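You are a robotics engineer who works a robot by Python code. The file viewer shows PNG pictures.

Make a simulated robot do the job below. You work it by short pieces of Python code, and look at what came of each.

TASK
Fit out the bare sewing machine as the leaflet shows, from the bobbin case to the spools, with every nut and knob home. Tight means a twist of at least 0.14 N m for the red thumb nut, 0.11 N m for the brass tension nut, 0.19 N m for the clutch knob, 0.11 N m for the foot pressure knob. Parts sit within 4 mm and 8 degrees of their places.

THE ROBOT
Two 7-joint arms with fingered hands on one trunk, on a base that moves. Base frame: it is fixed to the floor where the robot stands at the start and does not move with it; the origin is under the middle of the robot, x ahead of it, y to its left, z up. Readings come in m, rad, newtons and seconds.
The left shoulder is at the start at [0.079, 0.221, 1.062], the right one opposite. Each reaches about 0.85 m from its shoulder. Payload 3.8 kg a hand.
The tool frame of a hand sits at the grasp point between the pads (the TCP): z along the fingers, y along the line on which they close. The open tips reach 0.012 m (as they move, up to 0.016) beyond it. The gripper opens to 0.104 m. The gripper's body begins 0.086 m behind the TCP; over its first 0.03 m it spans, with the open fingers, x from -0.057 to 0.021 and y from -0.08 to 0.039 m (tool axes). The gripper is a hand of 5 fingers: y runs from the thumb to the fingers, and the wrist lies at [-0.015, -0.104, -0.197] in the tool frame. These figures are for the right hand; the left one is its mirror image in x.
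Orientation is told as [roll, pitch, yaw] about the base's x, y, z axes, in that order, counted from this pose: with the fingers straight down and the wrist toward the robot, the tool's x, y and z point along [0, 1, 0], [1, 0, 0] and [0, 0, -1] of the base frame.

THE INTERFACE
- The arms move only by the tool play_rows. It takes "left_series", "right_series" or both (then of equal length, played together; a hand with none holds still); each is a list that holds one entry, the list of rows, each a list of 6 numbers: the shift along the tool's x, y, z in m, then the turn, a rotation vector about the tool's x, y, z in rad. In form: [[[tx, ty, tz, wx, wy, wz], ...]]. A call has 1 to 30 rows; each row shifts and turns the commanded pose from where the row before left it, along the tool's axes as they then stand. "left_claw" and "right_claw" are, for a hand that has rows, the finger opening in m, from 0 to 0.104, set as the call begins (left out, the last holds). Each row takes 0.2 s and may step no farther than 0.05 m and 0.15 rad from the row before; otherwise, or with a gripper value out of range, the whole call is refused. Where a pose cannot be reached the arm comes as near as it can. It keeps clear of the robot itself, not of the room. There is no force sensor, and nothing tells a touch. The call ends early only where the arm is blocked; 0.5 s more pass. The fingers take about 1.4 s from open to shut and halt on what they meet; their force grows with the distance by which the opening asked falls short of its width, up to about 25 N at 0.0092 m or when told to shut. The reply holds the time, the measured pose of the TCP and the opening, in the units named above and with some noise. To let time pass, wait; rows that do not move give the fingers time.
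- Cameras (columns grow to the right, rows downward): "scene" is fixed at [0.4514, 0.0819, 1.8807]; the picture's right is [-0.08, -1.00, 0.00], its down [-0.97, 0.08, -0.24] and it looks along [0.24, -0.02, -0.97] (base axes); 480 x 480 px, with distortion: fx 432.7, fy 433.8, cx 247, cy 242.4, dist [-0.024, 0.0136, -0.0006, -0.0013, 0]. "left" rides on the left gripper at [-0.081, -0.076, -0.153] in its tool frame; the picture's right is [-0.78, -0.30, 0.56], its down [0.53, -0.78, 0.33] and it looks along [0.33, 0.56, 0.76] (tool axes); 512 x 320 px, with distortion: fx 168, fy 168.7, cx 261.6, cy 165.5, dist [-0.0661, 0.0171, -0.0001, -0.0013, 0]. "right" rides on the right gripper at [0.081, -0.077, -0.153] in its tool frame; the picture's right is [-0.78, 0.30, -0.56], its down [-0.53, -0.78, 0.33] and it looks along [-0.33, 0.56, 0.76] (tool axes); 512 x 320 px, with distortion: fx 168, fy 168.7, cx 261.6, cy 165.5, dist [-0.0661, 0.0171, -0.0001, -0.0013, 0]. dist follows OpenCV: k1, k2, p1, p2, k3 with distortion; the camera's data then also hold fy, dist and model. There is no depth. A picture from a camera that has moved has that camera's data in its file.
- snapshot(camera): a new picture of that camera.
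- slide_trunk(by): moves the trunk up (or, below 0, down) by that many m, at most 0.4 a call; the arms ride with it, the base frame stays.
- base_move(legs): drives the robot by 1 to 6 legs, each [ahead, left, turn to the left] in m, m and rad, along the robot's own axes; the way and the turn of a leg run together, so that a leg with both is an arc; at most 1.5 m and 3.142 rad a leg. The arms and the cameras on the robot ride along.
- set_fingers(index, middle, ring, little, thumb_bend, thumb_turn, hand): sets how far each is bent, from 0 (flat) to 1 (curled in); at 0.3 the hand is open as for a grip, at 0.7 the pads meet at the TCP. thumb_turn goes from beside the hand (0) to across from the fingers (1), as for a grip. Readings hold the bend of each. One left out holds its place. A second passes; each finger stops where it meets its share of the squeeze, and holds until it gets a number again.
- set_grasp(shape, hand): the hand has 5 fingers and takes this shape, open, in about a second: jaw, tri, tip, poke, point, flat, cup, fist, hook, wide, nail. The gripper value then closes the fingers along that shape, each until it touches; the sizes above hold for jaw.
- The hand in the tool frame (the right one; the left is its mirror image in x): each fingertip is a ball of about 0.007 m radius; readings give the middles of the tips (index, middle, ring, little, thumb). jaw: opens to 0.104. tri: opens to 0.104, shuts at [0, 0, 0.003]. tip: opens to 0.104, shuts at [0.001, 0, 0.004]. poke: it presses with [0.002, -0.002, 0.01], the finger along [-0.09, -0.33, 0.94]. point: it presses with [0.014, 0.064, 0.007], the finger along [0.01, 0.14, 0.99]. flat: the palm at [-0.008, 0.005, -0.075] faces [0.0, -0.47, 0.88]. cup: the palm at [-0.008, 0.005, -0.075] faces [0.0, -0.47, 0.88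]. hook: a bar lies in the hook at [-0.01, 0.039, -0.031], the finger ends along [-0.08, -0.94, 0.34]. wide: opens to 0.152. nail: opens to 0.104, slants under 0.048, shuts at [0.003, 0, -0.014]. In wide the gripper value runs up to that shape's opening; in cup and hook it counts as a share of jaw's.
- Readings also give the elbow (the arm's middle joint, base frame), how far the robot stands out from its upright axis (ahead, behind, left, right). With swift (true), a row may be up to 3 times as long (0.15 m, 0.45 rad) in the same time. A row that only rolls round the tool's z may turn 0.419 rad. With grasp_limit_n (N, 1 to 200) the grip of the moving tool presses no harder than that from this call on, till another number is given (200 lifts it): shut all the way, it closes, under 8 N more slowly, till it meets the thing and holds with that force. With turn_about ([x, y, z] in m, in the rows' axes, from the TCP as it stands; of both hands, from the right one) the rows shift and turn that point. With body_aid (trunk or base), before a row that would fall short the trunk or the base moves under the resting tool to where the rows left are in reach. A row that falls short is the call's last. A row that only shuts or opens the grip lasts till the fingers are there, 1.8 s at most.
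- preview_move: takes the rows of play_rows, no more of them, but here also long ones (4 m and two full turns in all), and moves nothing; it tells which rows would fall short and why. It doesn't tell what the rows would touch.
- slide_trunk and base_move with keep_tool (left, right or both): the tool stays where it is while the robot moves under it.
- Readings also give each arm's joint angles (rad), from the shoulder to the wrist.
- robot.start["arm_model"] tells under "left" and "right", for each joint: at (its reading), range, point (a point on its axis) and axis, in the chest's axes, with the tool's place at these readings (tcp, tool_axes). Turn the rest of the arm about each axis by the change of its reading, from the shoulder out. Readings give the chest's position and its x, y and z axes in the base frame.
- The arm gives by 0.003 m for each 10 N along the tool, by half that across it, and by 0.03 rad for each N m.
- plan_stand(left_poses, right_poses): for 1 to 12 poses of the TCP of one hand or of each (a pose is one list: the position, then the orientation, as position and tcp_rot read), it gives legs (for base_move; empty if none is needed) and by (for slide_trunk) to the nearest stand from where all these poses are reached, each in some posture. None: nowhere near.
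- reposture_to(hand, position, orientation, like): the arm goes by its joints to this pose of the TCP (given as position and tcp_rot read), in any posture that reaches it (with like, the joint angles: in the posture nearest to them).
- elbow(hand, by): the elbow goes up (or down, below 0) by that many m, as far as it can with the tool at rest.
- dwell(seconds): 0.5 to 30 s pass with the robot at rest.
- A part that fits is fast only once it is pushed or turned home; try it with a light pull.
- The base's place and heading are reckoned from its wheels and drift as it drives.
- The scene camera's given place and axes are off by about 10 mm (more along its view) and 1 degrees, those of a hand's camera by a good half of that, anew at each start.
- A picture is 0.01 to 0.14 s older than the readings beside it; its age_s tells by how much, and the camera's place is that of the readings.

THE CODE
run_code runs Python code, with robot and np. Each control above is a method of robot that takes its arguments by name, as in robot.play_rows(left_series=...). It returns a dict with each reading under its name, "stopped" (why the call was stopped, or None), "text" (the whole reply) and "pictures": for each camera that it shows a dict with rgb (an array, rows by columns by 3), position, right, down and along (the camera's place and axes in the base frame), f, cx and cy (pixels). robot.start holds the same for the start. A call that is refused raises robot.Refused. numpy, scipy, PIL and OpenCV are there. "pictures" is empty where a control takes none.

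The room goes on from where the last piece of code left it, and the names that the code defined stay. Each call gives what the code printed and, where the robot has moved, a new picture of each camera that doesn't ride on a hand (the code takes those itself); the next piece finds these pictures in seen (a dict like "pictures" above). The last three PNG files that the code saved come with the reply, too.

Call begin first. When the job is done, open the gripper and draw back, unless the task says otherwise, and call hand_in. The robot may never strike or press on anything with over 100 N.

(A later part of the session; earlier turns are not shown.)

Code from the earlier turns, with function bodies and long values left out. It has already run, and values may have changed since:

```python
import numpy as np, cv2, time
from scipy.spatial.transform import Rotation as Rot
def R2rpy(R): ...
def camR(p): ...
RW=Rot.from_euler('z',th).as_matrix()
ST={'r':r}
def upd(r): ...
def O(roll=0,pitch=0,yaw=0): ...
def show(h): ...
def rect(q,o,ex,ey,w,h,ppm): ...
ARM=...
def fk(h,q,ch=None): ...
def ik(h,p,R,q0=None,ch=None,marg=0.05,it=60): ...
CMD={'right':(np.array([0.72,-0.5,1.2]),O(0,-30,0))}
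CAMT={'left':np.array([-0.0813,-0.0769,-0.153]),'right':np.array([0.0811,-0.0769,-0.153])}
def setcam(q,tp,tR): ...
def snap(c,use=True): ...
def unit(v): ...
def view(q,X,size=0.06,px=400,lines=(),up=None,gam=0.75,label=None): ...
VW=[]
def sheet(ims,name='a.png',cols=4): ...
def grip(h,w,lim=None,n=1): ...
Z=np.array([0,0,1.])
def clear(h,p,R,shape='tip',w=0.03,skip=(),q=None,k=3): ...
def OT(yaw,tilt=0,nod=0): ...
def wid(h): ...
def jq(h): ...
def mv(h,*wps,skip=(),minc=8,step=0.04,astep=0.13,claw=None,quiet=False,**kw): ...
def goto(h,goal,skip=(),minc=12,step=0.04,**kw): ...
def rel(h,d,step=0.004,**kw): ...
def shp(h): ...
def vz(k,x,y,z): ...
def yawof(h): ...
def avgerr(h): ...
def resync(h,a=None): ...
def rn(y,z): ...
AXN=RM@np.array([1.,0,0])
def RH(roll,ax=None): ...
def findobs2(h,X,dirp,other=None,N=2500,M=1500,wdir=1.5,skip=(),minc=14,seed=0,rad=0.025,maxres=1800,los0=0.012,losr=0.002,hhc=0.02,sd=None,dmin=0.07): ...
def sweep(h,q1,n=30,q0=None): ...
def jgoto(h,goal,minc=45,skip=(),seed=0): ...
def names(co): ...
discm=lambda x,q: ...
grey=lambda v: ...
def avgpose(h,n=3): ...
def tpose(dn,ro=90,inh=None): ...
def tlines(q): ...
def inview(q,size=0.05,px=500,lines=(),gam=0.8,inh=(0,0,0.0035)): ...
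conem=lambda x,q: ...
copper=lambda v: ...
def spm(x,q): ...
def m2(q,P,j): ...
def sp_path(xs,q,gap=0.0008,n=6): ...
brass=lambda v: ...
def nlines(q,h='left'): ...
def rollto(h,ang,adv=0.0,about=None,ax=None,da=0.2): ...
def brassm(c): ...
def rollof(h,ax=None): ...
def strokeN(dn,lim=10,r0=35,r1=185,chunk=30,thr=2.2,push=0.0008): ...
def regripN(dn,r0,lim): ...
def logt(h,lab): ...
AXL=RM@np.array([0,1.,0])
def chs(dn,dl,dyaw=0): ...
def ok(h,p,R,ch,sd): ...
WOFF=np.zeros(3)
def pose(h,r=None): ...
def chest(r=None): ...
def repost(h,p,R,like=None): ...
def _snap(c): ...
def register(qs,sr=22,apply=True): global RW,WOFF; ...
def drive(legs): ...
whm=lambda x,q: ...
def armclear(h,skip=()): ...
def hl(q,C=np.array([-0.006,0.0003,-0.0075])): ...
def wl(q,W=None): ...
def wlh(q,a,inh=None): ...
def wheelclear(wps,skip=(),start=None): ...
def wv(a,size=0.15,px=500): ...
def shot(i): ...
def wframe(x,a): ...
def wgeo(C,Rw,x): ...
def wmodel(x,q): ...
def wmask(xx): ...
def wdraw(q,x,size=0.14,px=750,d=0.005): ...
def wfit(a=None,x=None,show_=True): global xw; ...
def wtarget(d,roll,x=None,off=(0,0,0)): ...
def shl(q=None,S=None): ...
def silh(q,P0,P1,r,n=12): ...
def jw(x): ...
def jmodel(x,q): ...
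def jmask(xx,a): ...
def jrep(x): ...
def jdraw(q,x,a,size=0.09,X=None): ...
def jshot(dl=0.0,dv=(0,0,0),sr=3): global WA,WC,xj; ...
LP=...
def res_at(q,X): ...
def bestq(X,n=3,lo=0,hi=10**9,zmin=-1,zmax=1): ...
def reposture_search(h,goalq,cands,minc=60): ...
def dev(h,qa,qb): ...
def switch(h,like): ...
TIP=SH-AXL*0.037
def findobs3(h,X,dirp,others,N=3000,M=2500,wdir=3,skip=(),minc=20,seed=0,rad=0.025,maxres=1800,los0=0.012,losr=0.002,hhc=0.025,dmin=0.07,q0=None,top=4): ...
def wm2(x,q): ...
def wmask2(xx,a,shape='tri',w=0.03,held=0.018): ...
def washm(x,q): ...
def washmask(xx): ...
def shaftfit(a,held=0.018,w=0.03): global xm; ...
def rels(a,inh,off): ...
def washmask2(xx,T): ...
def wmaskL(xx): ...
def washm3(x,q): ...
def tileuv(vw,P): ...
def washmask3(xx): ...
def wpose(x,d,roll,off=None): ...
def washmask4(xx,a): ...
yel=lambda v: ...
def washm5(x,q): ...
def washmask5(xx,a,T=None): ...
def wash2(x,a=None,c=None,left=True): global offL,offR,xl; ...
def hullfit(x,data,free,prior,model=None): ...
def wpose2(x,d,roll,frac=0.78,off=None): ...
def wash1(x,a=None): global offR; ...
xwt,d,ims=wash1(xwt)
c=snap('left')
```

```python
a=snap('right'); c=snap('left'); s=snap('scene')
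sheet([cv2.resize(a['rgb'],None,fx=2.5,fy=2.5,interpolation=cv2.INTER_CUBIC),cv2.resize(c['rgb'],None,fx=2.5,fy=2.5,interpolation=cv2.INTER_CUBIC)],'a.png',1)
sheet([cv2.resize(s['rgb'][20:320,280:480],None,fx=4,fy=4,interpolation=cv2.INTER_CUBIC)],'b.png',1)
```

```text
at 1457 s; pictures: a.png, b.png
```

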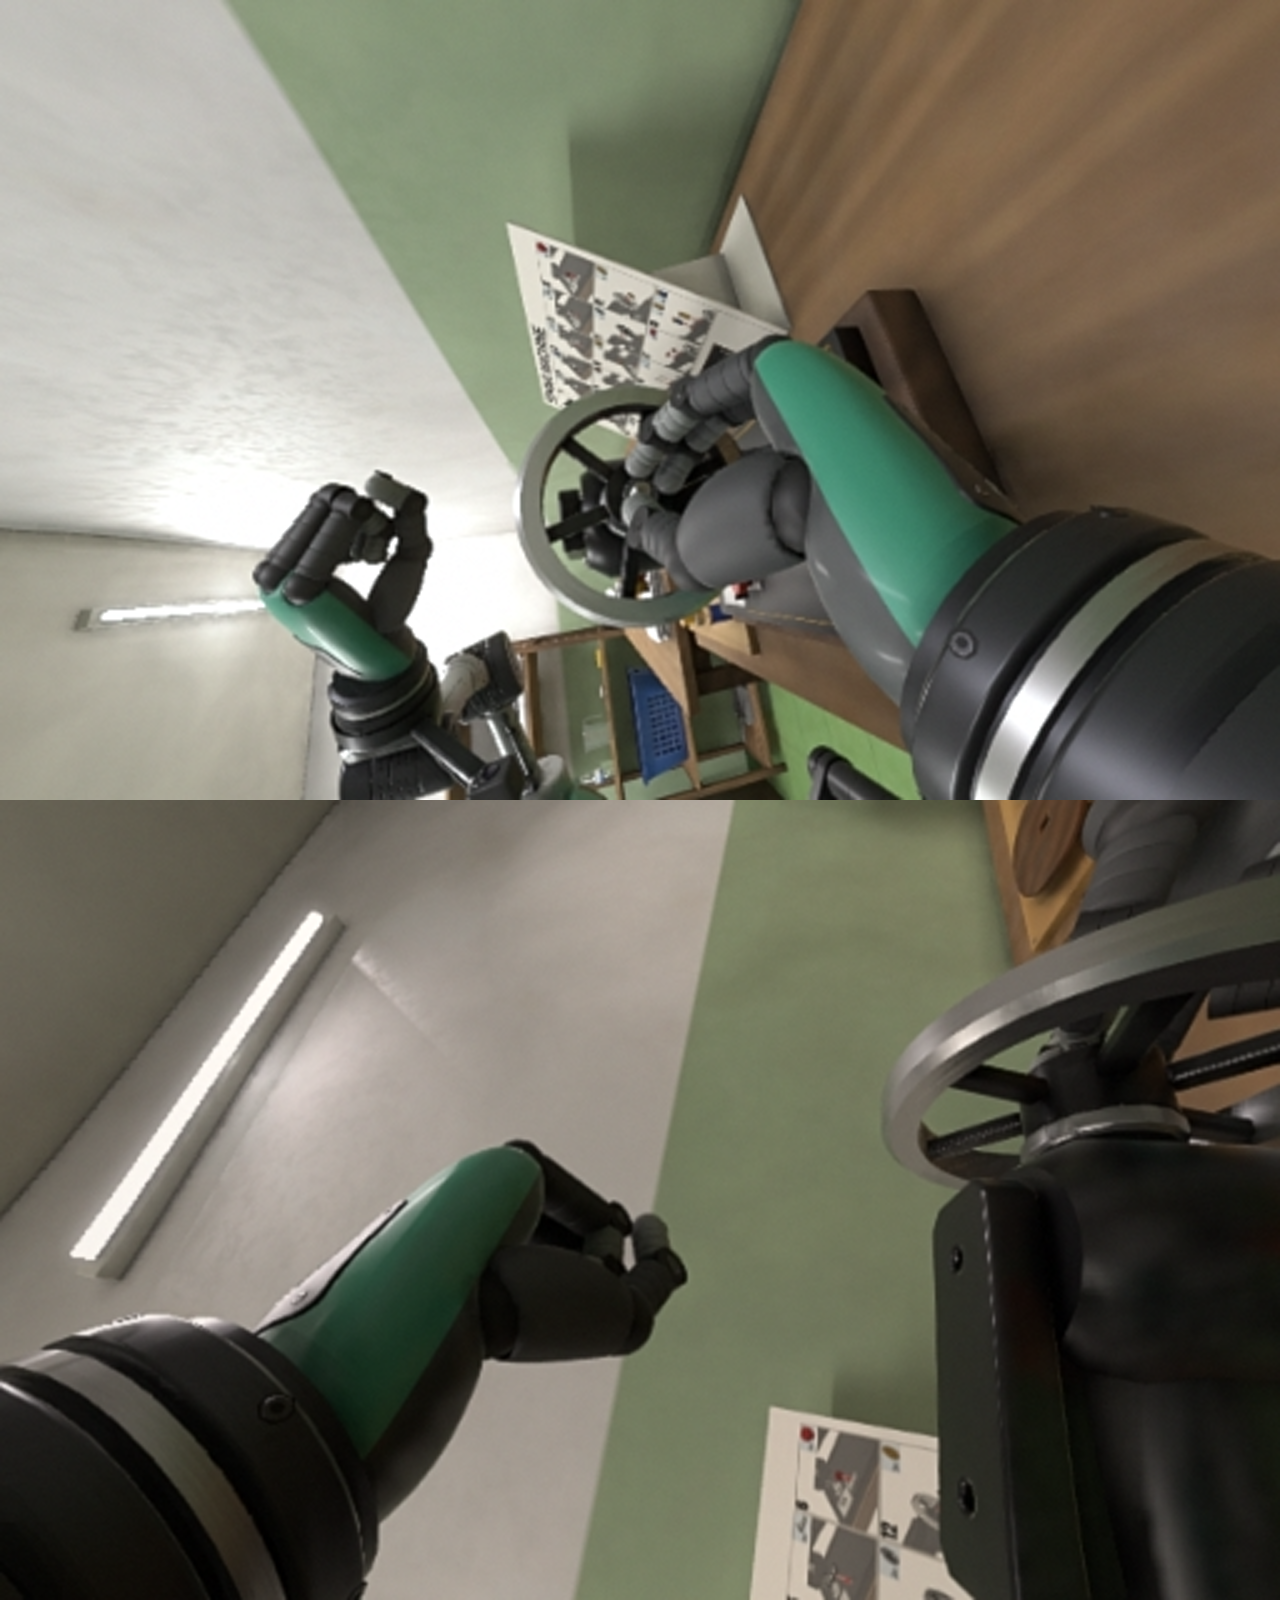

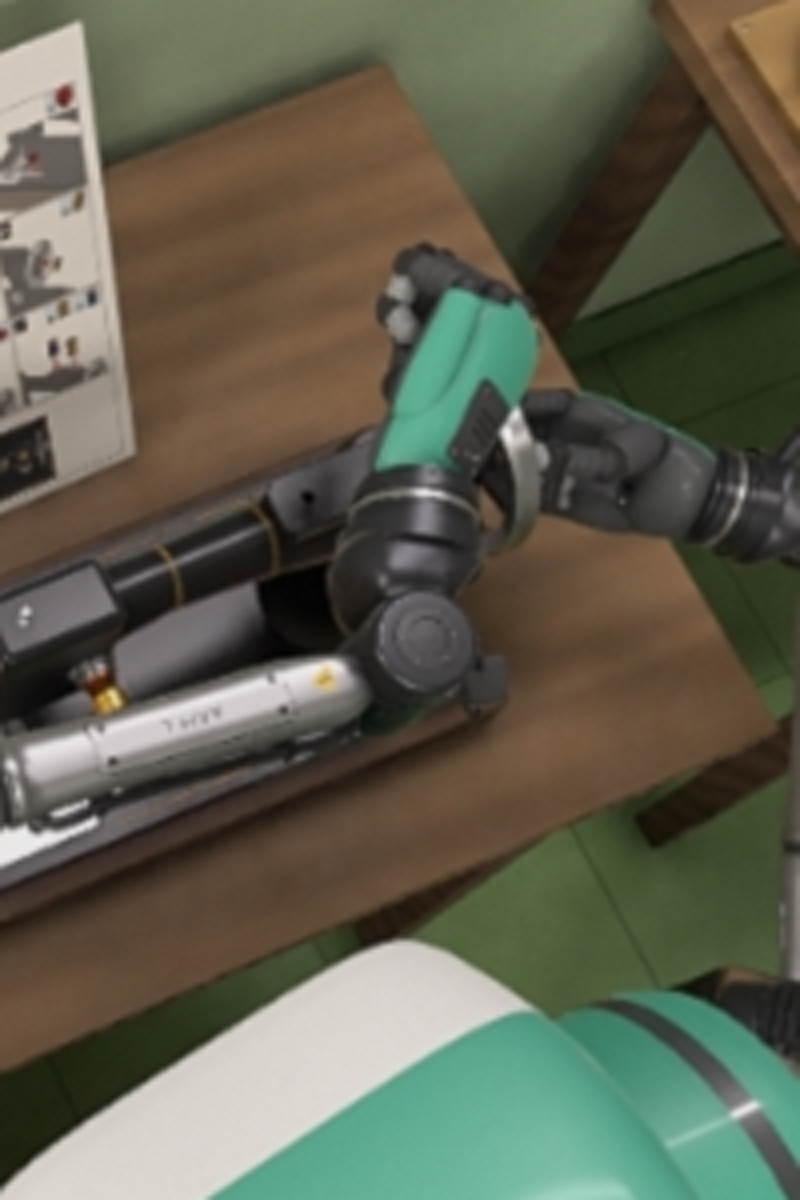

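```python
rel('right',-AXL*0.002,step=0.002); grip('right',0.025,7,n=2); rel('right',-AXL*0.05,step=0.008); resync('right')
c0=snap('left')
mv('left',(CMD['left'][0]+[-0.03,0.18,0.05],CMD['left'][1]),minc=30)
a=snap('right'); c=snap('left'); s=snap('scene')
sheet([cv2.resize(t['rgb'],None,fx=2,fy=2,interpolation=cv2.INTER_CUBIC) for t in (a,c0,c)],'a.png',1)
sheet([cv2.resize(s['rgb'][20:320,280:480],None,fx=4,fy=4,interpolation=cv2.INTER_CUBIC)],'b.png',1)
```

```text
mv left (90.1, 'top', 'thumb') (185.9, 'thumb', 'index')
at 1465 s; pictures: scene, a.png, b.png
```

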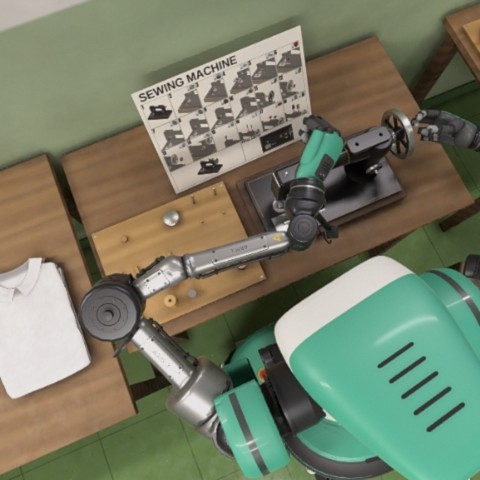

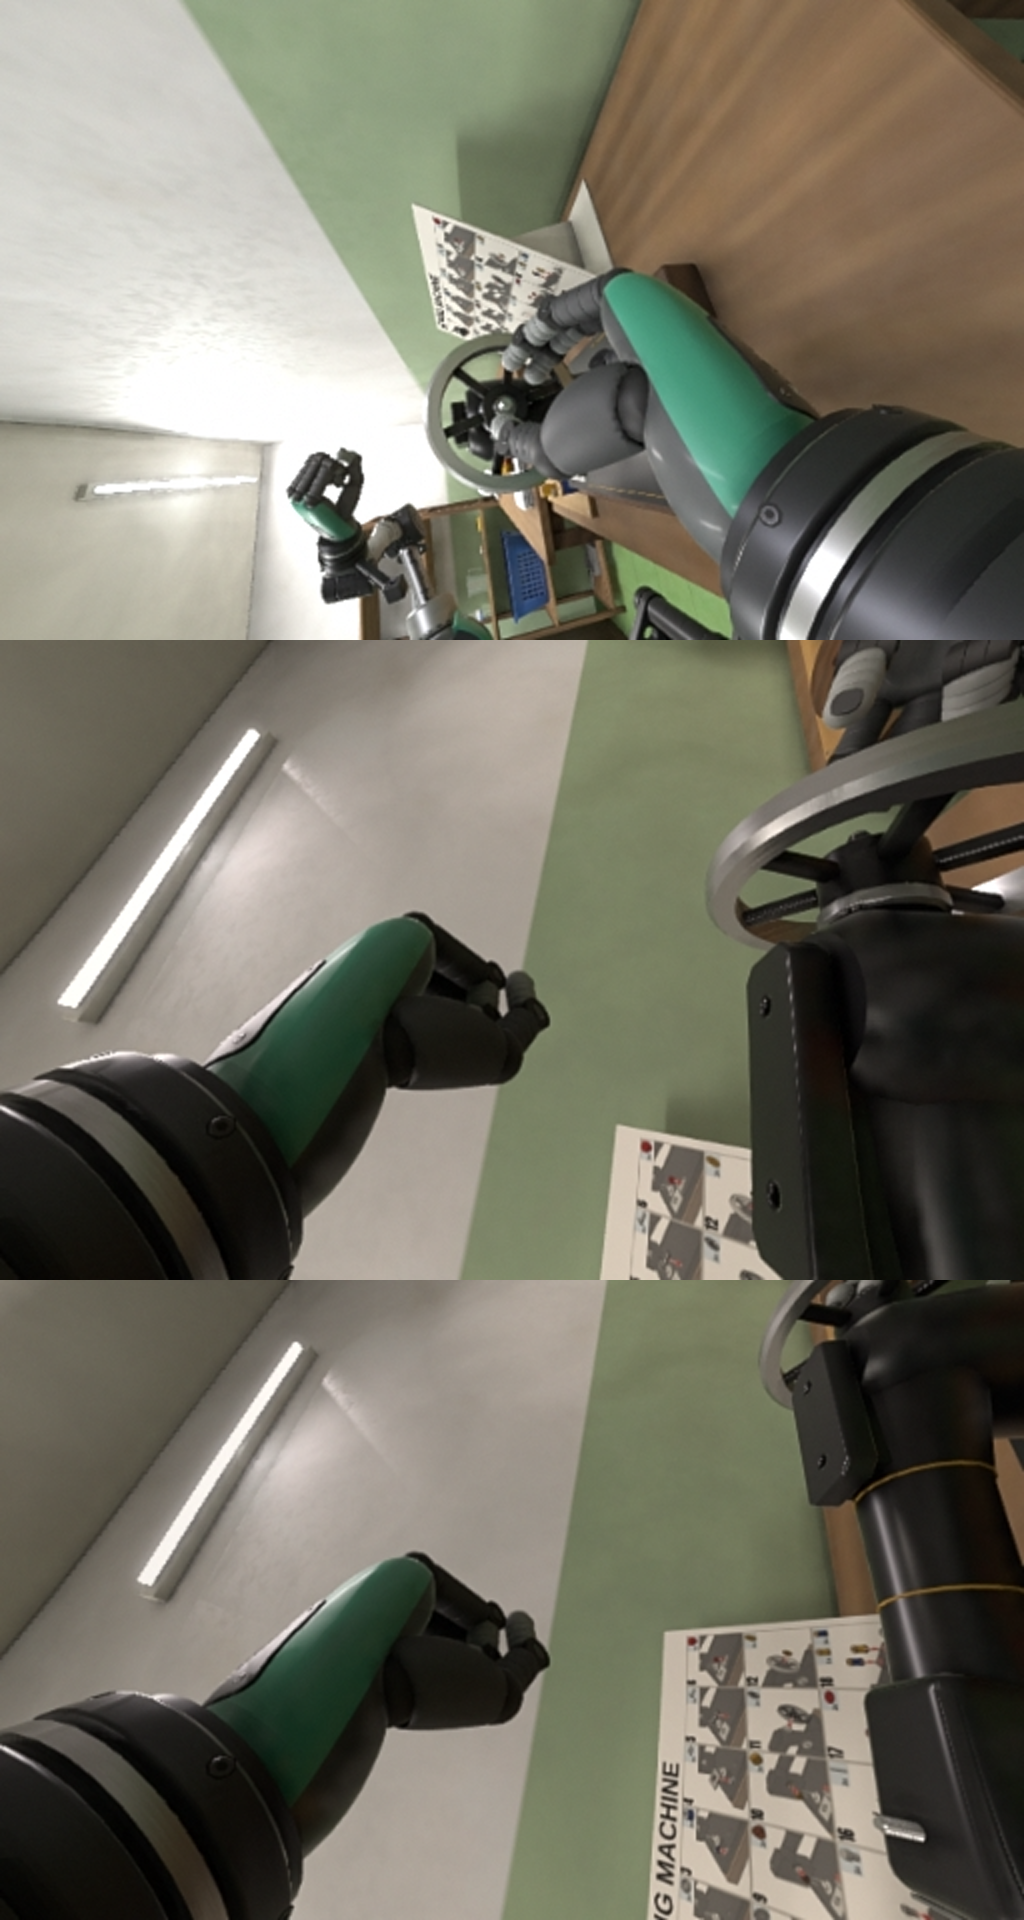

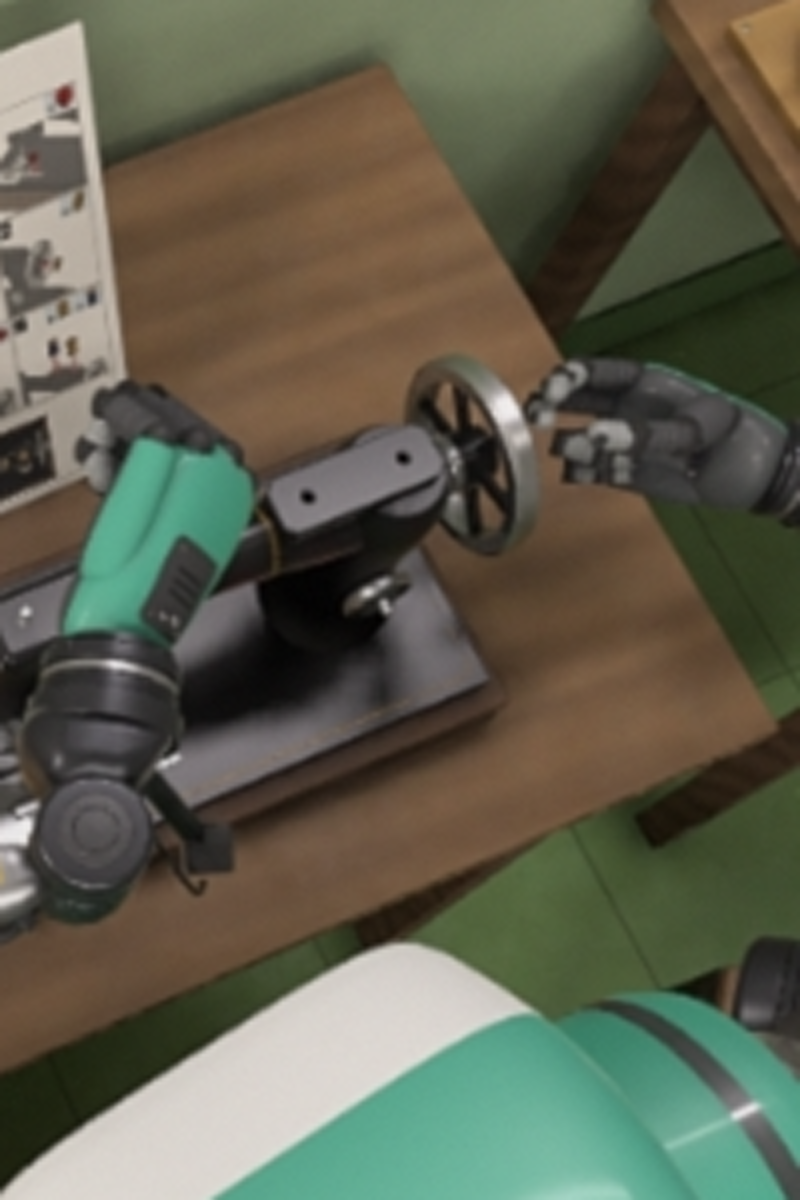

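```python
def lookpose(h,cam,X,uv=None,rolls=range(0,360,20),q0=None,minc=30):
    "tool poses with the camera at cam and X at pixel uv; nearest in joints first"
    cam=np.array(cam,float); dv=unit(np.array(X)-cam); c0=setcam(dict(cam=h),np.zeros(3),np.eye(3)); Rc=np.c_[c0['right'],c0['down'],c0['along']]
    uv=uv or ((130,130) if h=='right' else (393,130)); dt=Rc@unit([(uv[0]-261.6)/168,(uv[1]-165.5)/168,1]); out=[]; q0=jq(h) if q0 is None else q0
    for r_ in rolls:
        R=Rot.from_rotvec(dv*np.radians(r_)).as_matrix()@Rot.align_vectors([dv],[dt])[0].as_matrix(); p=cam-R@CAMT[h]; q,e=ik(h,p,R,q0,marg=0.15)
        if e<1e-3 and clear(h,p,R,shp(h),wid(h),q=q,k=1)[0][0]>minc: out.append((np.abs(q-q0).sum(),p,R,q))
    return [t[1:] for t in sorted(out,key=lambda t:t[0])]
rel('right',-AXL*0.03+Z*0.05,step=0.02)
L=lookpose('right',(0.70,-0.80,1.15),(0.80,-0.66,0.76),uv=(200,120)); print([(p.round(2).tolist(),q.round(1).tolist()) for p,R,q in L[:3]])
goto('right',L[0][:2],minc=25); resync('right'); a=snap('right')
sheet([cv2.resize(a['rgb'],None,fx=2.8,fy=2.8,interpolation=cv2.INTER_CUBIC)],'a.png',1)
```

```text
[([0.66, -0.79, 0.97], [-0.5, 1.5, 1.2, 1.3, 1.7, -1.9, 0.5]), ([0.64, -0.76, 0.97], [-0.9, 1.4, 1.5, 1.5, 1.8, -1.9, 0.9]), ([0.68, -0.81, 0.96], [1.0, 1.5, -0.4, 1.2, 1.7, -1.8, 0.1])]
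mv right (74.8, 'shaft2', 'mid') (351.1, 'thumb', 'thumb')
at 1469 s; pictures: scene, a.png
```

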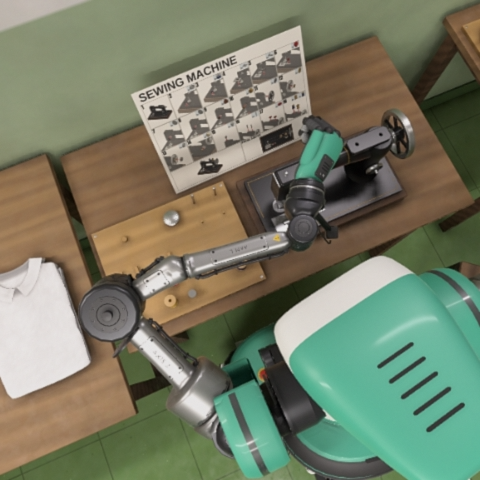

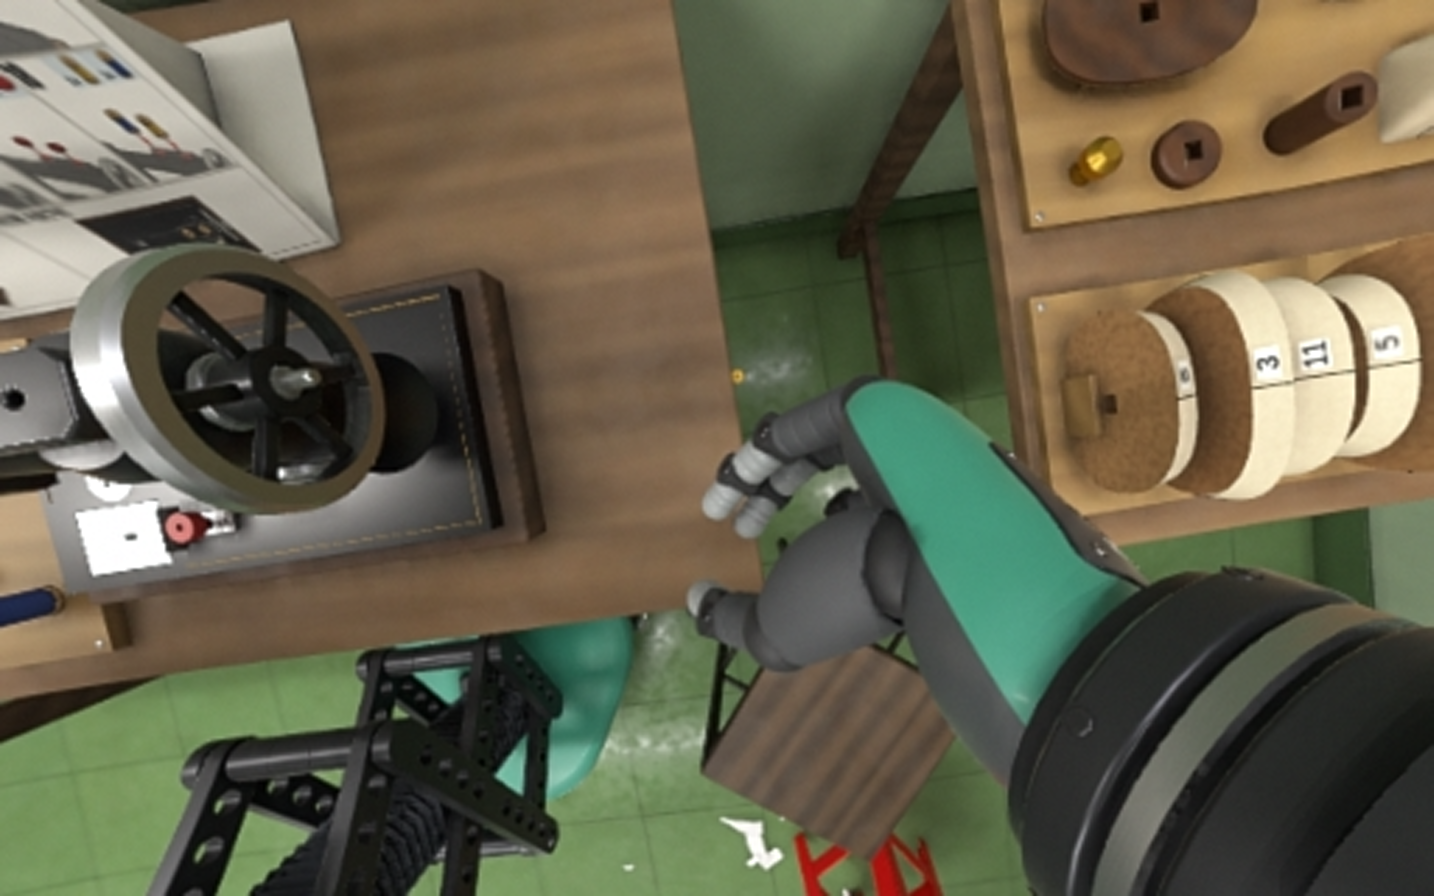

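```python
im=view(a,a['position']+unit(camR(a)@np.array([(263.3-a['cx'])/a['f'],(134.3-a['cy'])/a['fy'],1]))*1.15,0.2,600); k=len(VW)-1
FW=vz(k,300,300,0.003); print(FW,a['position'],a['nm']); sheet([im],'a.png',1)
print(ST['r']['trunk travel left (down, up)'],chest(),ST['r']['stands out'])
def basepose(p,R): return [float(x) for x in RW@(np.array(p)-WOFF)]+[float(x) for x in R2rpy(RW@R)]
for z in (0.0,0.02,0.05,0.1,0.15,0.2):
  for nod in (0,-28):
    try:
        r=robot.plan_stand(right_poses=[basepose([FW[0],FW[1],z],OT(0,0,nod))]); print(z,nod,r['text'][:300])
    except Exception as e: print(z,nod,'ERR',e)
```

```text
[ 0.8268 -0.7978  0.003 ] [ 0.7027 -0.8031  1.1541] 12
[-0.15, 0.306] (array([ 0.3135, -0.2281,  1.0724]), array([[ 0.9704,  0.0022,  0.2415],
       [-0.0021,  1.    , -0.0006],
       [-0.2415,  0.0001,  0.9704]])) [0.505, 0.381, 0.384, 0.707]
0.0 0 legs: None
by: None
0.0 -28 legs: None
by: None
0.02 0 legs: None
by: None
0.02 -28 legs: None
by: None
0.05 0 legs: None
by: None
0.05 -28 legs: None
by: None
0.1 0 legs: None
by: None
0.1 -28 legs: None
by: None
0.15 0 legs: None
by: None
0.15 -28 legs: None
by: None
0.2 0 legs: None
by: None
0.2 -28 legs: None
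by: None
at 1469 s; pictures: scene, a.png
```

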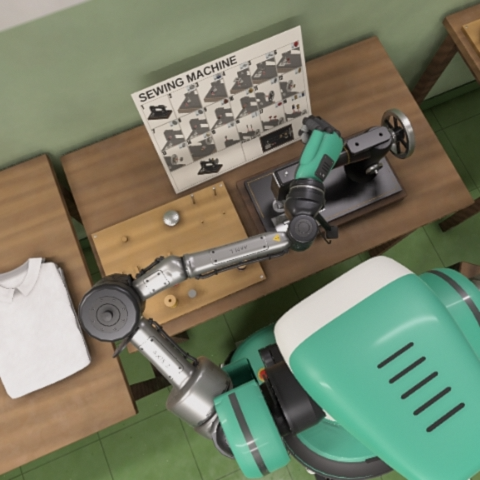

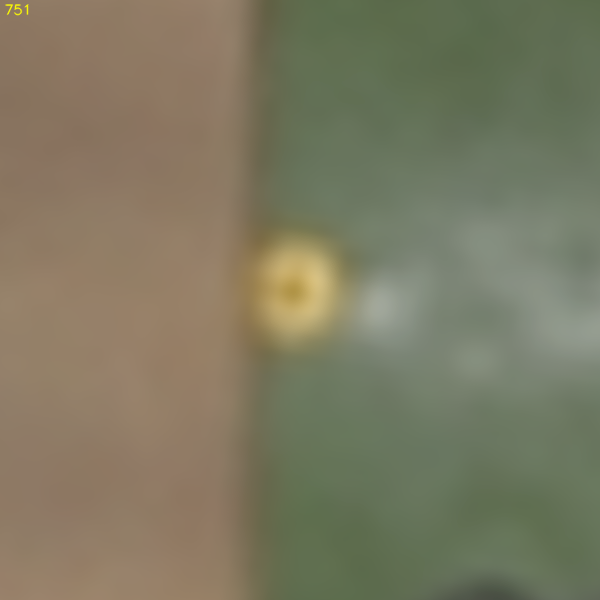

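```python
am=robot.start['arm_model']['right']
for k,v in am.items(): print(k,np.round(v,3).tolist() if not isinstance(v,(str,dict)) else v)
print([k for k in robot.start.keys()])
print(robot.start['text'][:2500])
for z in (0.1,0.15,0.2,0.25,0.3,0.35,0.4):
  for nod in (0,28,-28):
    r=robot.plan_stand(right_poses=[basepose([0.4,-0.62,z],OT(0,0,nod))]); print(z,nod,r['text'].replace('\n',' ')[:200])
```

```text
at [2.274, 0.428, -1.045, 1.436, -1.819, 1.982, -2.231]
range [[-1.152, 2.967], [-0.401, 2.566], [-2.566, 2.566], [0.035, 2.513], [-2.862, 2.862], [-2.007, 2.007], [-3.002, 3.002]]
point [[0.04, -0.152, 0.0], [0.04, -0.221, 0.0], [0.1, -0.258, 0.052], [0.241, -0.319, 0.19], [0.266, -0.258, 0.277], [0.275, -0.097, 0.431], [0.318, -0.097, 0.396]]
axis [[0.0, -1.0, -0.0], [0.647, 0.0, -0.762], [0.694, -0.415, 0.589], [-0.718, -0.457, 0.525], [0.042, 0.724, 0.688], [-0.496, 0.613, -0.614], [0.778, 0.0, -0.628]]
Traceback (most recent call last):
  File "code305", line 2, in <module>
    for k,v in am.items(): print(k,np.round(v,3).tolist() if not isinstance(v,(str,dict)) else v)
                                   ~~~~~~~~^^^^^
numpy._core._exceptions._UFuncOutputCastingError: Cannot cast ufunc 'multiply' output from dtype('float64') to dtype('bool') with casting rule 'same_kind'
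at 1469 s; pictures: none, as the robot has not moved
```

```python
print(am['slides'],am['tcp'],am['tool_axes'])
print(robot.start['text'][:1800])
for z in (0.1,0.15,0.2,0.25,0.3,0.35,0.4):
  for nod in (0,28,-28):
    r=robot.plan_stand(right_poses=[basepose([0.4,-0.62,z],OT(0,0,nod))]); print(z,nod,r['text'].replace('\n',' ')[:200])
```

```text
[False, False, False, False, False, False, False] [0.4244, -0.0818, 0.2649] [[0.0, 1.0, 0.0001], [0.97, 0.0, 0.2431], [0.2431, 0.0001, -0.97]]
time_s: 0.0
left_position: [0.5083, 0.3564, 1.2171]
left_tcp_rot: [-0.001, 0.0, 0.001]
left_grip_width: 0.1039
left_shape: jaw
left_bend: [0.3, 0.3, 0.3, 0.3, 0.3, 0.97]
left_fingertips: [[-0.0056, 0.0584, 0.003], [0.0115, 0.0592, 0.0037], [0.028, 0.0599, 0.0003], [0.0437, 0.057, -0.0188], [-0.0008, -0.0593, 0.002]]
left_joint angles: [2.101, 0.963, -0.792, 1.461, 1.292, -2.011, 0.354]
left_elbow: [0.2502, 0.4496, 1.1358]
right_position: [0.5181, -0.0829, 1.2262]
right_tcp_rot: [0.002, 0.0, 0.0]
right_grip_width: 0.1036
right_shape: jaw
right_bend: [0.3, 0.3, 0.3, 0.3, 0.3, 0.97]
right_fingertips: [[0.0064, 0.0582, 0.0026], [-0.0111, 0.0594, 0.0032], [-0.0278, 0.059, 0.0], [-0.0424, 0.0569, -0.0192], [0.0004, -0.0593, 0.0018]]
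right_joint angles: [2.274, 0.428, -1.045, 1.436, -1.819, 1.983, -2.231]
right_elbow: [0.3198, -0.3219, 1.1993]
trunk travel left (down, up): [-0.15, 0.306]
robot x, y, heading: [0.0004, -0.0014, 0.002]
stands out: [0.593, 0.316, 0.522, 0.398]
chest position: [0.0408, -0.0003, 1.0728]
chest axes: [[0.97, 0.0, -0.243], [0.0, 1.0, -0.0001], [0.243, 0.0001, 0.97]]
0.1 0 legs: None by: None
0.1 28 legs: None by: None
0.1 -28 legs: None by: None
0.15 0 legs: None by: None
0.15 28 legs: [[0.0, -0.075, 0.0]] by: -0.1
0.15 -28 legs: None by: None
0.2 0 legs: [[-0.075, -0.075, 0.0]] by: -0.1
0.2 28 legs: [[0.0, -0.075, 0.0]] by: -0.1
0.2 -28 legs: None by: None
0.25 0 legs: [[-0.075, -0.075, 0.0]] by: -0.1
0.25 28 legs: [] by: -0.1
0.25 -28 legs: [[-0.15, -0.075, 0.0]] by: -0.1
0.3 0 legs: [] by: -0.1
0.3 28 legs: [] by: -0.1
0.3 -28 legs: [[-0.15, -0.075, 0.0]] by: -0.1
0.35 0 legs: [] by: -0.1
0.35 28 legs: [] by: -0.1
0.35 -28 legs: [[-0.075, -0.075, 0.0]] by: -0.1
0.4 0 legs: [] by: 0.0
0.4 28 legs: [] by: 0.0
0.4 -28 legs: [] by: -0.1
at 1469 s; pictures: scene
```

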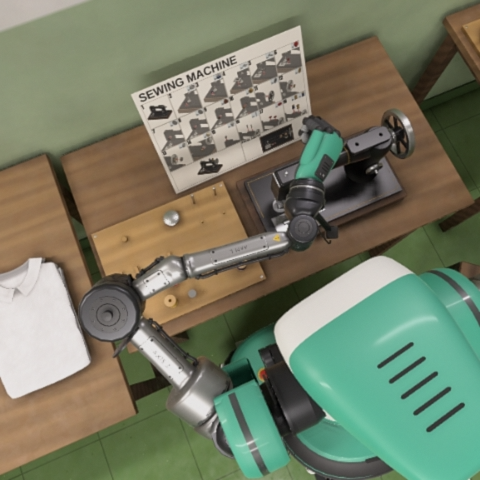

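```python
a=shot(751)
def topdown(q,z,n0=-0.3,n1=1.3,l0=-1.6,l1=0.2,ppm=450):
    im=rect(q,np.array([n1,l1,z]),np.array([0,-1.,0]),np.array([-1.,0,0]),l1-l0,n1-n0,ppm); im=np.ascontiguousarray((255*(im/255.)**0.7).astype(np.uint8))
    for n in np.arange(np.ceil(n0*5)/5,n1,0.2):
        y=int((n1-n)*ppm); cv2.line(im,(0,y),(im.shape[1],y),(255,255,0),1); cv2.putText(im,'%.1f'%n,(2,y-2),0,0.4,(255,255,0),1)
    for l in np.arange(np.ceil(l0*5)/5,l1,0.2):
        x=int((l1-l)*ppm); cv2.line(im,(x,0),(x,im.shape[0]),(255,255,0),1); cv2.putText(im,'%.1f'%l,(x+2,12),0,0.4,(255,255,0),1)
    return im
L=lookpose('right',(0.45,-0.85,1.2),(0.55,-0.85,0.0),uv=(170,120)); print([(p.round(2).tolist(),q.round(1).tolist()) for p,R,q in L[:3]])
goto('right',L[0][:2],minc=25); resync('right'); a2=snap('right')
sheet([cv2.resize(a2['rgb'],None,fx=2.8,fy=2.8,interpolation=cv2.INTER_CUBIC)],'a.png',1)
sheet([topdown(a,0),topdown(a2,0)],'b.png',2); print(a2['position'])
```

```text
[([0.55, -0.92, 1.06], [1.3, 2.0, -0.7, 1.4, 1.9, -1.7, -1.5]), ([0.57, -0.89, 1.06], [1.3, 2.0, -0.7, 1.5, 1.9, -1.7, -1.8])]
mv right (186.5, 'table', 'mid') (395.7, 'cam', 'palm')
[ 0.4474 -0.8458  1.2025]
at 1472 s; pictures: scene, a.png, b.png
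```

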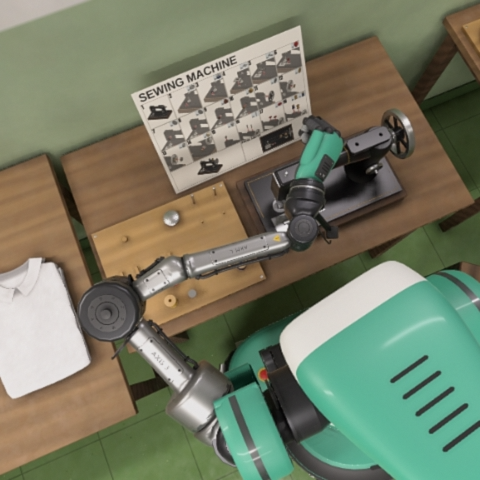

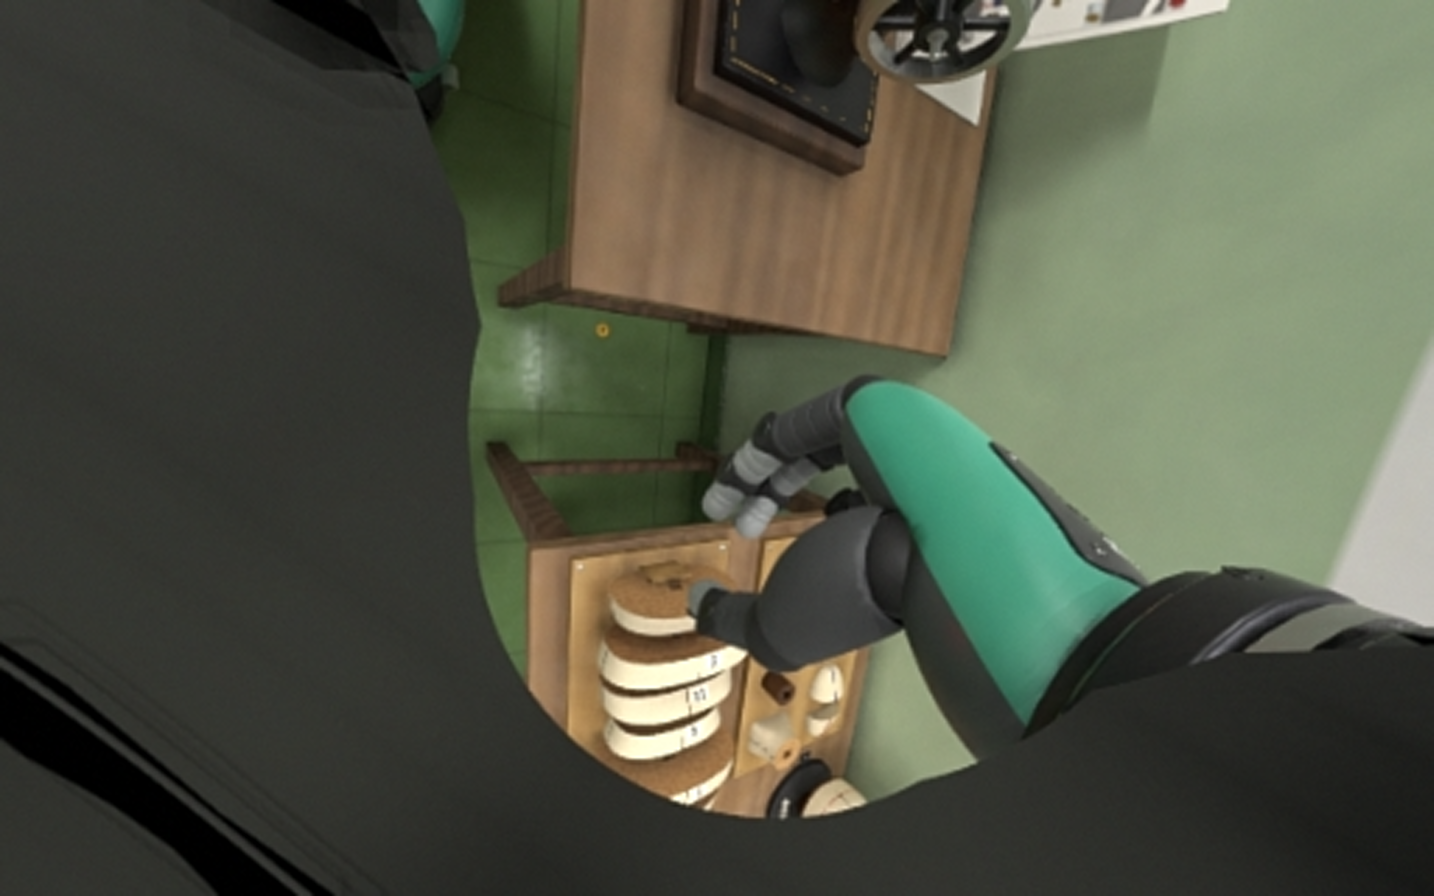

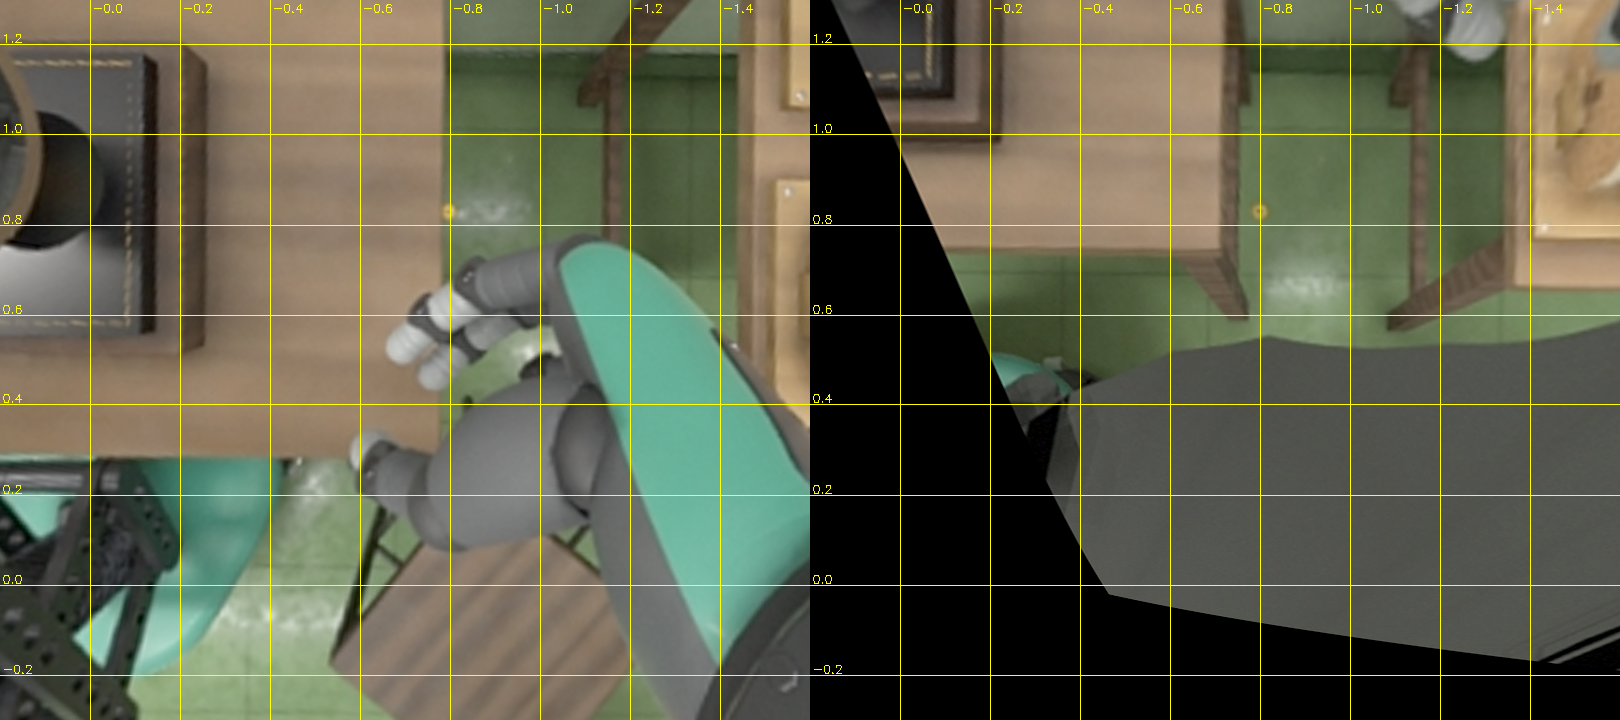

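```python
show('right'); show('left')
goto('right',((0.74,-0.62,1.22),O(0,-45,15)),minc=30); show('right'); print(armclear('right'))
try:
    goto('left',((0.76,-0.15,1.24),O(0,-45,-25)),minc=30)
except Exception as e: print(e); jgoto('left',(np.array([0.76,-0.05,1.24]),O(0,-45,-25),LP[2]))
show('left'); print(armclear('left'))
a=snap('right'); c=snap('left'); print(a['nm'],c['nm'])
```

```text
right p [ 0.5498 -0.9202  1.0542] rpy [-17.1  27.8  50.1] w 0.0241 q [-0.65  1.34  1.66  1.4   1.37 -2.03 -1.49] t 1472.3
left p [ 0.7851 -0.3356  1.1445] rpy [ 64.8 -30.3 -79.9] w 0.0001 q [ 2.07  0.48 -1.52  2.17  0.3  -1.11  0.68] t 1472.3
mv right (184.4, 'wheelM', 'thumb') (237.2, 'index', 'fing')
right p [ 0.7416 -0.6194  1.2202] rpy [  0.2 -45.1  14.8] w 0.0241 q [-0.39  1.31  1.43  2.07  1.69 -0.95  0.08] t 1475.0
([(306.5, 'wheelM'), (312.3, 'table')], array([ 0.319, -0.738,  1.043]))
mv left (146.7, 'hstud', 'thumb') (248.7, 'fing', 'index')
left p [ 0.762  -0.151   1.2398] rpy [ -0.2 -45.  -25.1] w 0.0001 q [ 2.04  1.03 -1.03  2.25  1.07 -1.12  0.96] t 1478.0
([(246.2, 'side'), (315.3, 'board')], array([0.508, 0.229, 1.143]))
132 134
at 1478 s; pictures: scene
```

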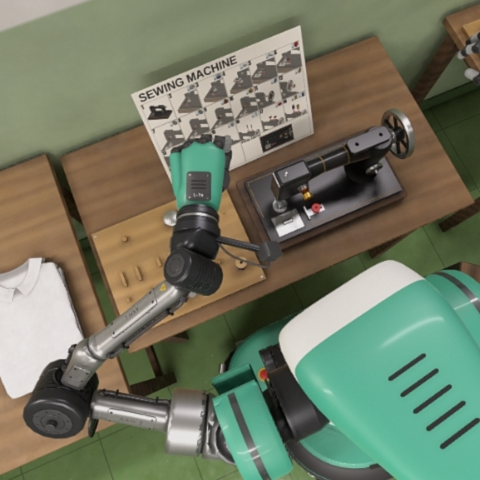

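```python
drive([[-0.25,0.06,0]])
def shoulder(h): return fk(h,jq(h))[2][1]
for by in (-0.08,-0.07,-0.05):
    try:
        r=upd(robot.slide_trunk(by=by)); print(r.get('stopped'),r['trunk travel left (down, up)'],chest()[0].round(3),'tilt',np.degrees(np.arcsin(-chest()[1][2,0])).round(1),shoulder('right').round(3),r['stands out'],pose('right')[0].round(3))
    except Exception as e: print(e)
for h in CMD: CMD[h]=pose(h); show(h)
```

```text
None [0.0764, -0.1496, 0.334]
reg [-2.74  3.22  4.45] n [106, 92] med px 0.05 nuis [ 0.5 -0.  -0.   0.5 -0.6  0.2 -0.5  0.  -0.1  0.1  0.6  0.8]
right (array([-1. , -0.7,  0.3]), array([-0.0015, -0.0008, -0.0019])) 92 [-0.0005 -0.     -0.0001  0.0003  0.0007  0.0008]
right p [ 0.49   -0.5583  1.2209] rpy [  0.1 -45.1  15. ] w 0.0241 q [-0.37  1.31  1.42  2.06  1.69 -0.96  0.08] t 1480.3
left (array([ 0.6, -0.2, -0.6]), array([-0.0009,  0.0009, -0.0009])) 106 [ 0.0004 -0.     -0.      0.0005 -0.0007  0.0003]
left p [ 0.5092 -0.0905  1.241 ] rpy [ -0.2 -45.1 -25.1] w 0.0001 q [ 2.04  1.03 -1.03  2.25  1.07 -1.12  0.96] t 1480.3
chest [ 0.0536 -0.1672  1.0921]
None [-0.088, 0.369] [ 0.092 -0.168  0.999] tilt 20.2 [ 0.129 -0.389  0.985] [0.501, 0.389, 0.487, 0.568] [ 0.489 -0.559  1.143]
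None [-0.018, 0.439] [ 0.129 -0.168  0.912] tilt 28.4 [ 0.163 -0.389  0.893] [0.5, 0.389, 0.444, 0.567] [ 0.487 -0.56   1.073]
None [0.0, 0.456] [ 0.138 -0.168  0.891] tilt 30.7 [ 0.172 -0.389  0.871] [0.502, 0.389, 0.429, 0.565] [ 0.489 -0.561  1.052]
right p [ 0.4892 -0.5607  1.0523] rpy [  0.2 -44.9  14.7] w 0.0241 q [ 0.96  1.18  0.9   2.09  1.58 -1.5   0.16] t 1484.3
left p [ 0.5094 -0.0894  1.074 ] rpy [  0.1 -45.1 -25.4] w 0.0001 q [ 2.05  0.52 -0.35  2.3   0.96 -1.8   0.76] t 1484.3
at 1484 s; pictures: scene
```

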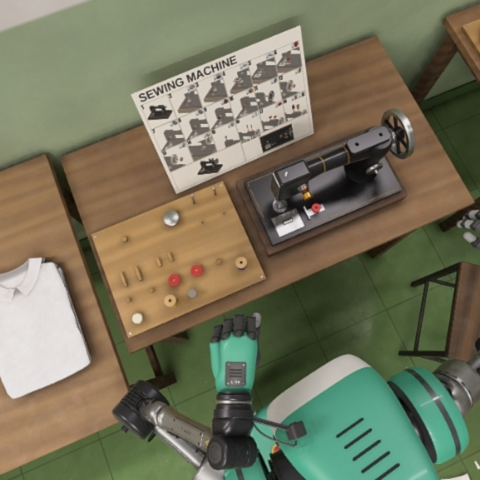

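```python
from scipy.optimize import minimize
ch=chest(); S0=shoulder('right'); rng=ARM['right']['rng']
def lowest(pt,xy=None,seeds=6,ch=None,h='right',extra=None):
    ch=ch or chest(); bst=None; rg=np.random.default_rng(0); rng=ARM[h]['rng']
    def F(q):
        p,R=fk(h,q,ch)[:2]; P=p+R@pt; return P[2]+(0 if xy is None else 300*((P[:2]-xy)**2).sum())+(0 if extra is None else extra(p,R,q))
    for s in range(seeds):
        q0=np.array([0,0.1,0,0.3,0,0,0])+rg.normal(0,1,7)*[0.3,0.1,1,0.1,1.5,0.5,0.8]
        r=minimize(F,q0,bounds=[(a+0.02,b-0.02) for a,b in rng],method='L-BFGS-B')
        if bst is None or r.fun<bst.fun: bst=r
    p,R=fk(h,bst.x,ch)[:2]; return p+R@pt,bst.x,p,R
for name,pt in (('tcp',[0,0,0.003]),('thumb fwd',[0.0,0.015,0.0]),('index open',[0.006,0.059,0.003]),('flat',[-0.005,0.105,-0.02])):
    for dy in (0,0.12,0.2):
        P,q,p,R=lowest(np.array(pt),S0[:2]+[0.02,-dy],seeds=3); print(name,dy,P.round(3),q.round(2),(R.T@-Z).round(2))
```

```text
tcp 0 [ 0.192 -0.389  0.022] [ 0.54  0.1  -1.33  0.19 -0.11  0.09 -0.33] [0.09 0.46 0.88]
tcp 0.12 [ 0.19  -0.508  0.168] [2.95 2.44 2.54 1.47 2.76 0.61 0.76] [-0.24  0.61  0.76]
tcp 0.2 [ 0.192 -0.588  0.046] [ 0.54  0.34 -1.36  0.19 -0.11  0.09 -0.33] [0.03 0.66 0.75]
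thumb fwd 0 [ 0.192 -0.389  0.017] [ 0.53  0.1  -1.25  0.19 -0.1   0.03 -0.5 ] [0.09 0.52 0.85]
thumb fwd 0.12 [ 0.192 -0.509  0.026] [ 0.48  0.08  0.6   0.2  -1.57 -0.01  1.11] [0.19 0.49 0.85]
thumb fwd 0.2 [ 0.192 -0.588  0.041] [ 0.54  0.34 -1.38  0.19 -0.2   0.03 -0.42] [-0.01  0.7   0.72]
index open 0 [ 0.192 -0.389 -0.011] [ 0.58  0.1  -1.78  0.19 -0.85 -0.12  0.27] [0.1  0.64 0.76]
index open 0.12 [ 0.192 -0.509 -0.003] [ 0.56  0.24 -1.57  0.19 -0.89 -0.11  0.23] [0.02 0.72 0.69]
index open 0.2 [ 0.192 -0.588  0.012] [ 0.53  0.33 -1.31  0.19 -0.88 -0.11  0.24] [0.02 0.79 0.62]
flat 0 [ 0.192 -0.389 -0.026] [ 0.53  0.1  -1.28  0.19 -0.11 -0.31  0.12] [0.06 0.76 0.65]
flat 0.12 [ 0.192 -0.509 -0.018] [ 0.54  0.23 -1.35  0.19 -0.14 -0.31  0.11] [0.08 0.84 0.54]
flat 0.2 [ 0.192 -0.589 -0.004] [ 0.64  0.29 -2.48  0.19 -2.49 -0.15 -0.08] [0.08 0.6  0.79]
at 1484 s; pictures: none, as the robot has not moved
```

```python
CH_LOW=chest(); BASE_LOW=np.array(ST['r']['robot x, y, heading'])
r=upd(robot.slide_trunk(by=0.2)); print(r.get('stopped'),r['trunk travel left (down, up)'],chest()[0].round(3))
for h in CMD: CMD[h]=pose(h); show(h)
SURV=[]
def survey(h,p,R):
    goto(h,(np.array(p),R),minc=40); q=snap(h); SURV.append(q); return q
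ims=[]
for h,p,R in (('right',(0.45,-0.62,1.32),O(0,-40,-30)),('right',(0.22,-0.80,1.32),O(0,-35,-85)),('left',(0.50,0.15,1.32),O(0,-40,35)),('left',(0.22,0.42,1.32),O(0,-40,90))):
    try: q=survey(h,p,R); ims.append(cv2.resize(q['rgb'],None,fx=2,fy=2,interpolation=cv2.INTER_CUBIC))
    except Exception as e: print(h,p,e)
sheet(ims,'a.png',2)
```

```text
None [-0.2, 0.256] [ 0.044 -0.167  1.127]
right p [ 0.4918 -0.5598  1.2508] rpy [  0.3 -45.   15. ] w 0.0241 q [ 0.7   1.01  0.58  2.05  1.35 -1.37  0.04] t 1487.3
left p [ 0.5131 -0.0897  1.2716] rpy [  0.1 -45.  -25.5] w 0.0001 q [ 1.43  0.57 -0.4   2.22  0.8  -1.52  0.61] t 1487.3
mv right (340.7, 'wheelM', 'thumb') (323.3, 'cam', 'cam')
OFF [-0.003   0.0031  0.0019] [-0.0009 -0.0025 -0.0006]
time_s: 1492.3
left_position: [0.5141, 0.0821, 1.2719]
left_tcp_rot: [0.003, -0.789, -0.112]
left_grip_width: 0.0001
left_shape: fist
left_bend: [1.0, 1.0, 1.0, 1.0, 0.86, 0.85]
left_fingertips: [[-0.0044, -0.0043, -0.0564], [0.0099, -0.0074, -0.0577], [0.025, -0.0085, -0.0616], [0.0359, -0.0101, -0
mv right (420.2, 'wheelM', 'index') (327.1, 'cam', 'cam')
OFF [-0.004  -0.0003 -0.0017] [-0.0062 -0.0005  0.0028]
time_s: 1495.4
left_position: [0.422, 0.305, 1.3183]
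left_tcp_rot: [-0.007, -0.695, 0.952]
left_grip_width: 0.0001
left_shape: fist
left_bend: [1.0, 1.0, 1.0, 1.0, 0.86, 0.85]
left_fingertips: [[-0.0044, -0.0043, -0.0564], [0.0099, -0.0074, -0.0577], [0.025, -0.0085, -0.0616], [0.0359, -0.0101, -0.0
mv left (190.7, 'side', 'arm') (463.8, 'cam', 'wrist')
left (0.22, 0.42, 1.32) no path
at 1495 s; pictures: scene
```

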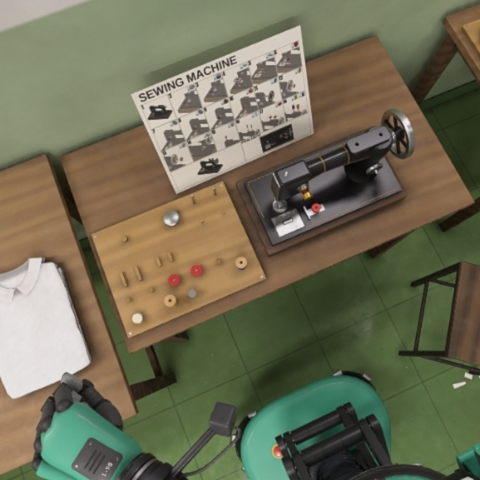

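```python
for q,nm_ in zip(SURV,'abc'): sheet([cv2.resize(q['rgb'],None,fx=2.8,fy=2.8,interpolation=cv2.INTER_CUBIC)],nm_+'.png',1); print(q['id'],q['position'].round(2),q['along'].round(2))
```

```text
760 [ 0.35 -0.47  1.39] [ 0.62 -0.75 -0.23]
761 [ 0.28 -0.64  1.41] [-0.27 -0.91 -0.31]
762 [ 0.41 -0.01  1.39] [ 0.56  0.8  -0.23]
at 1495 s; pictures: a.png, b.png, c.png
```

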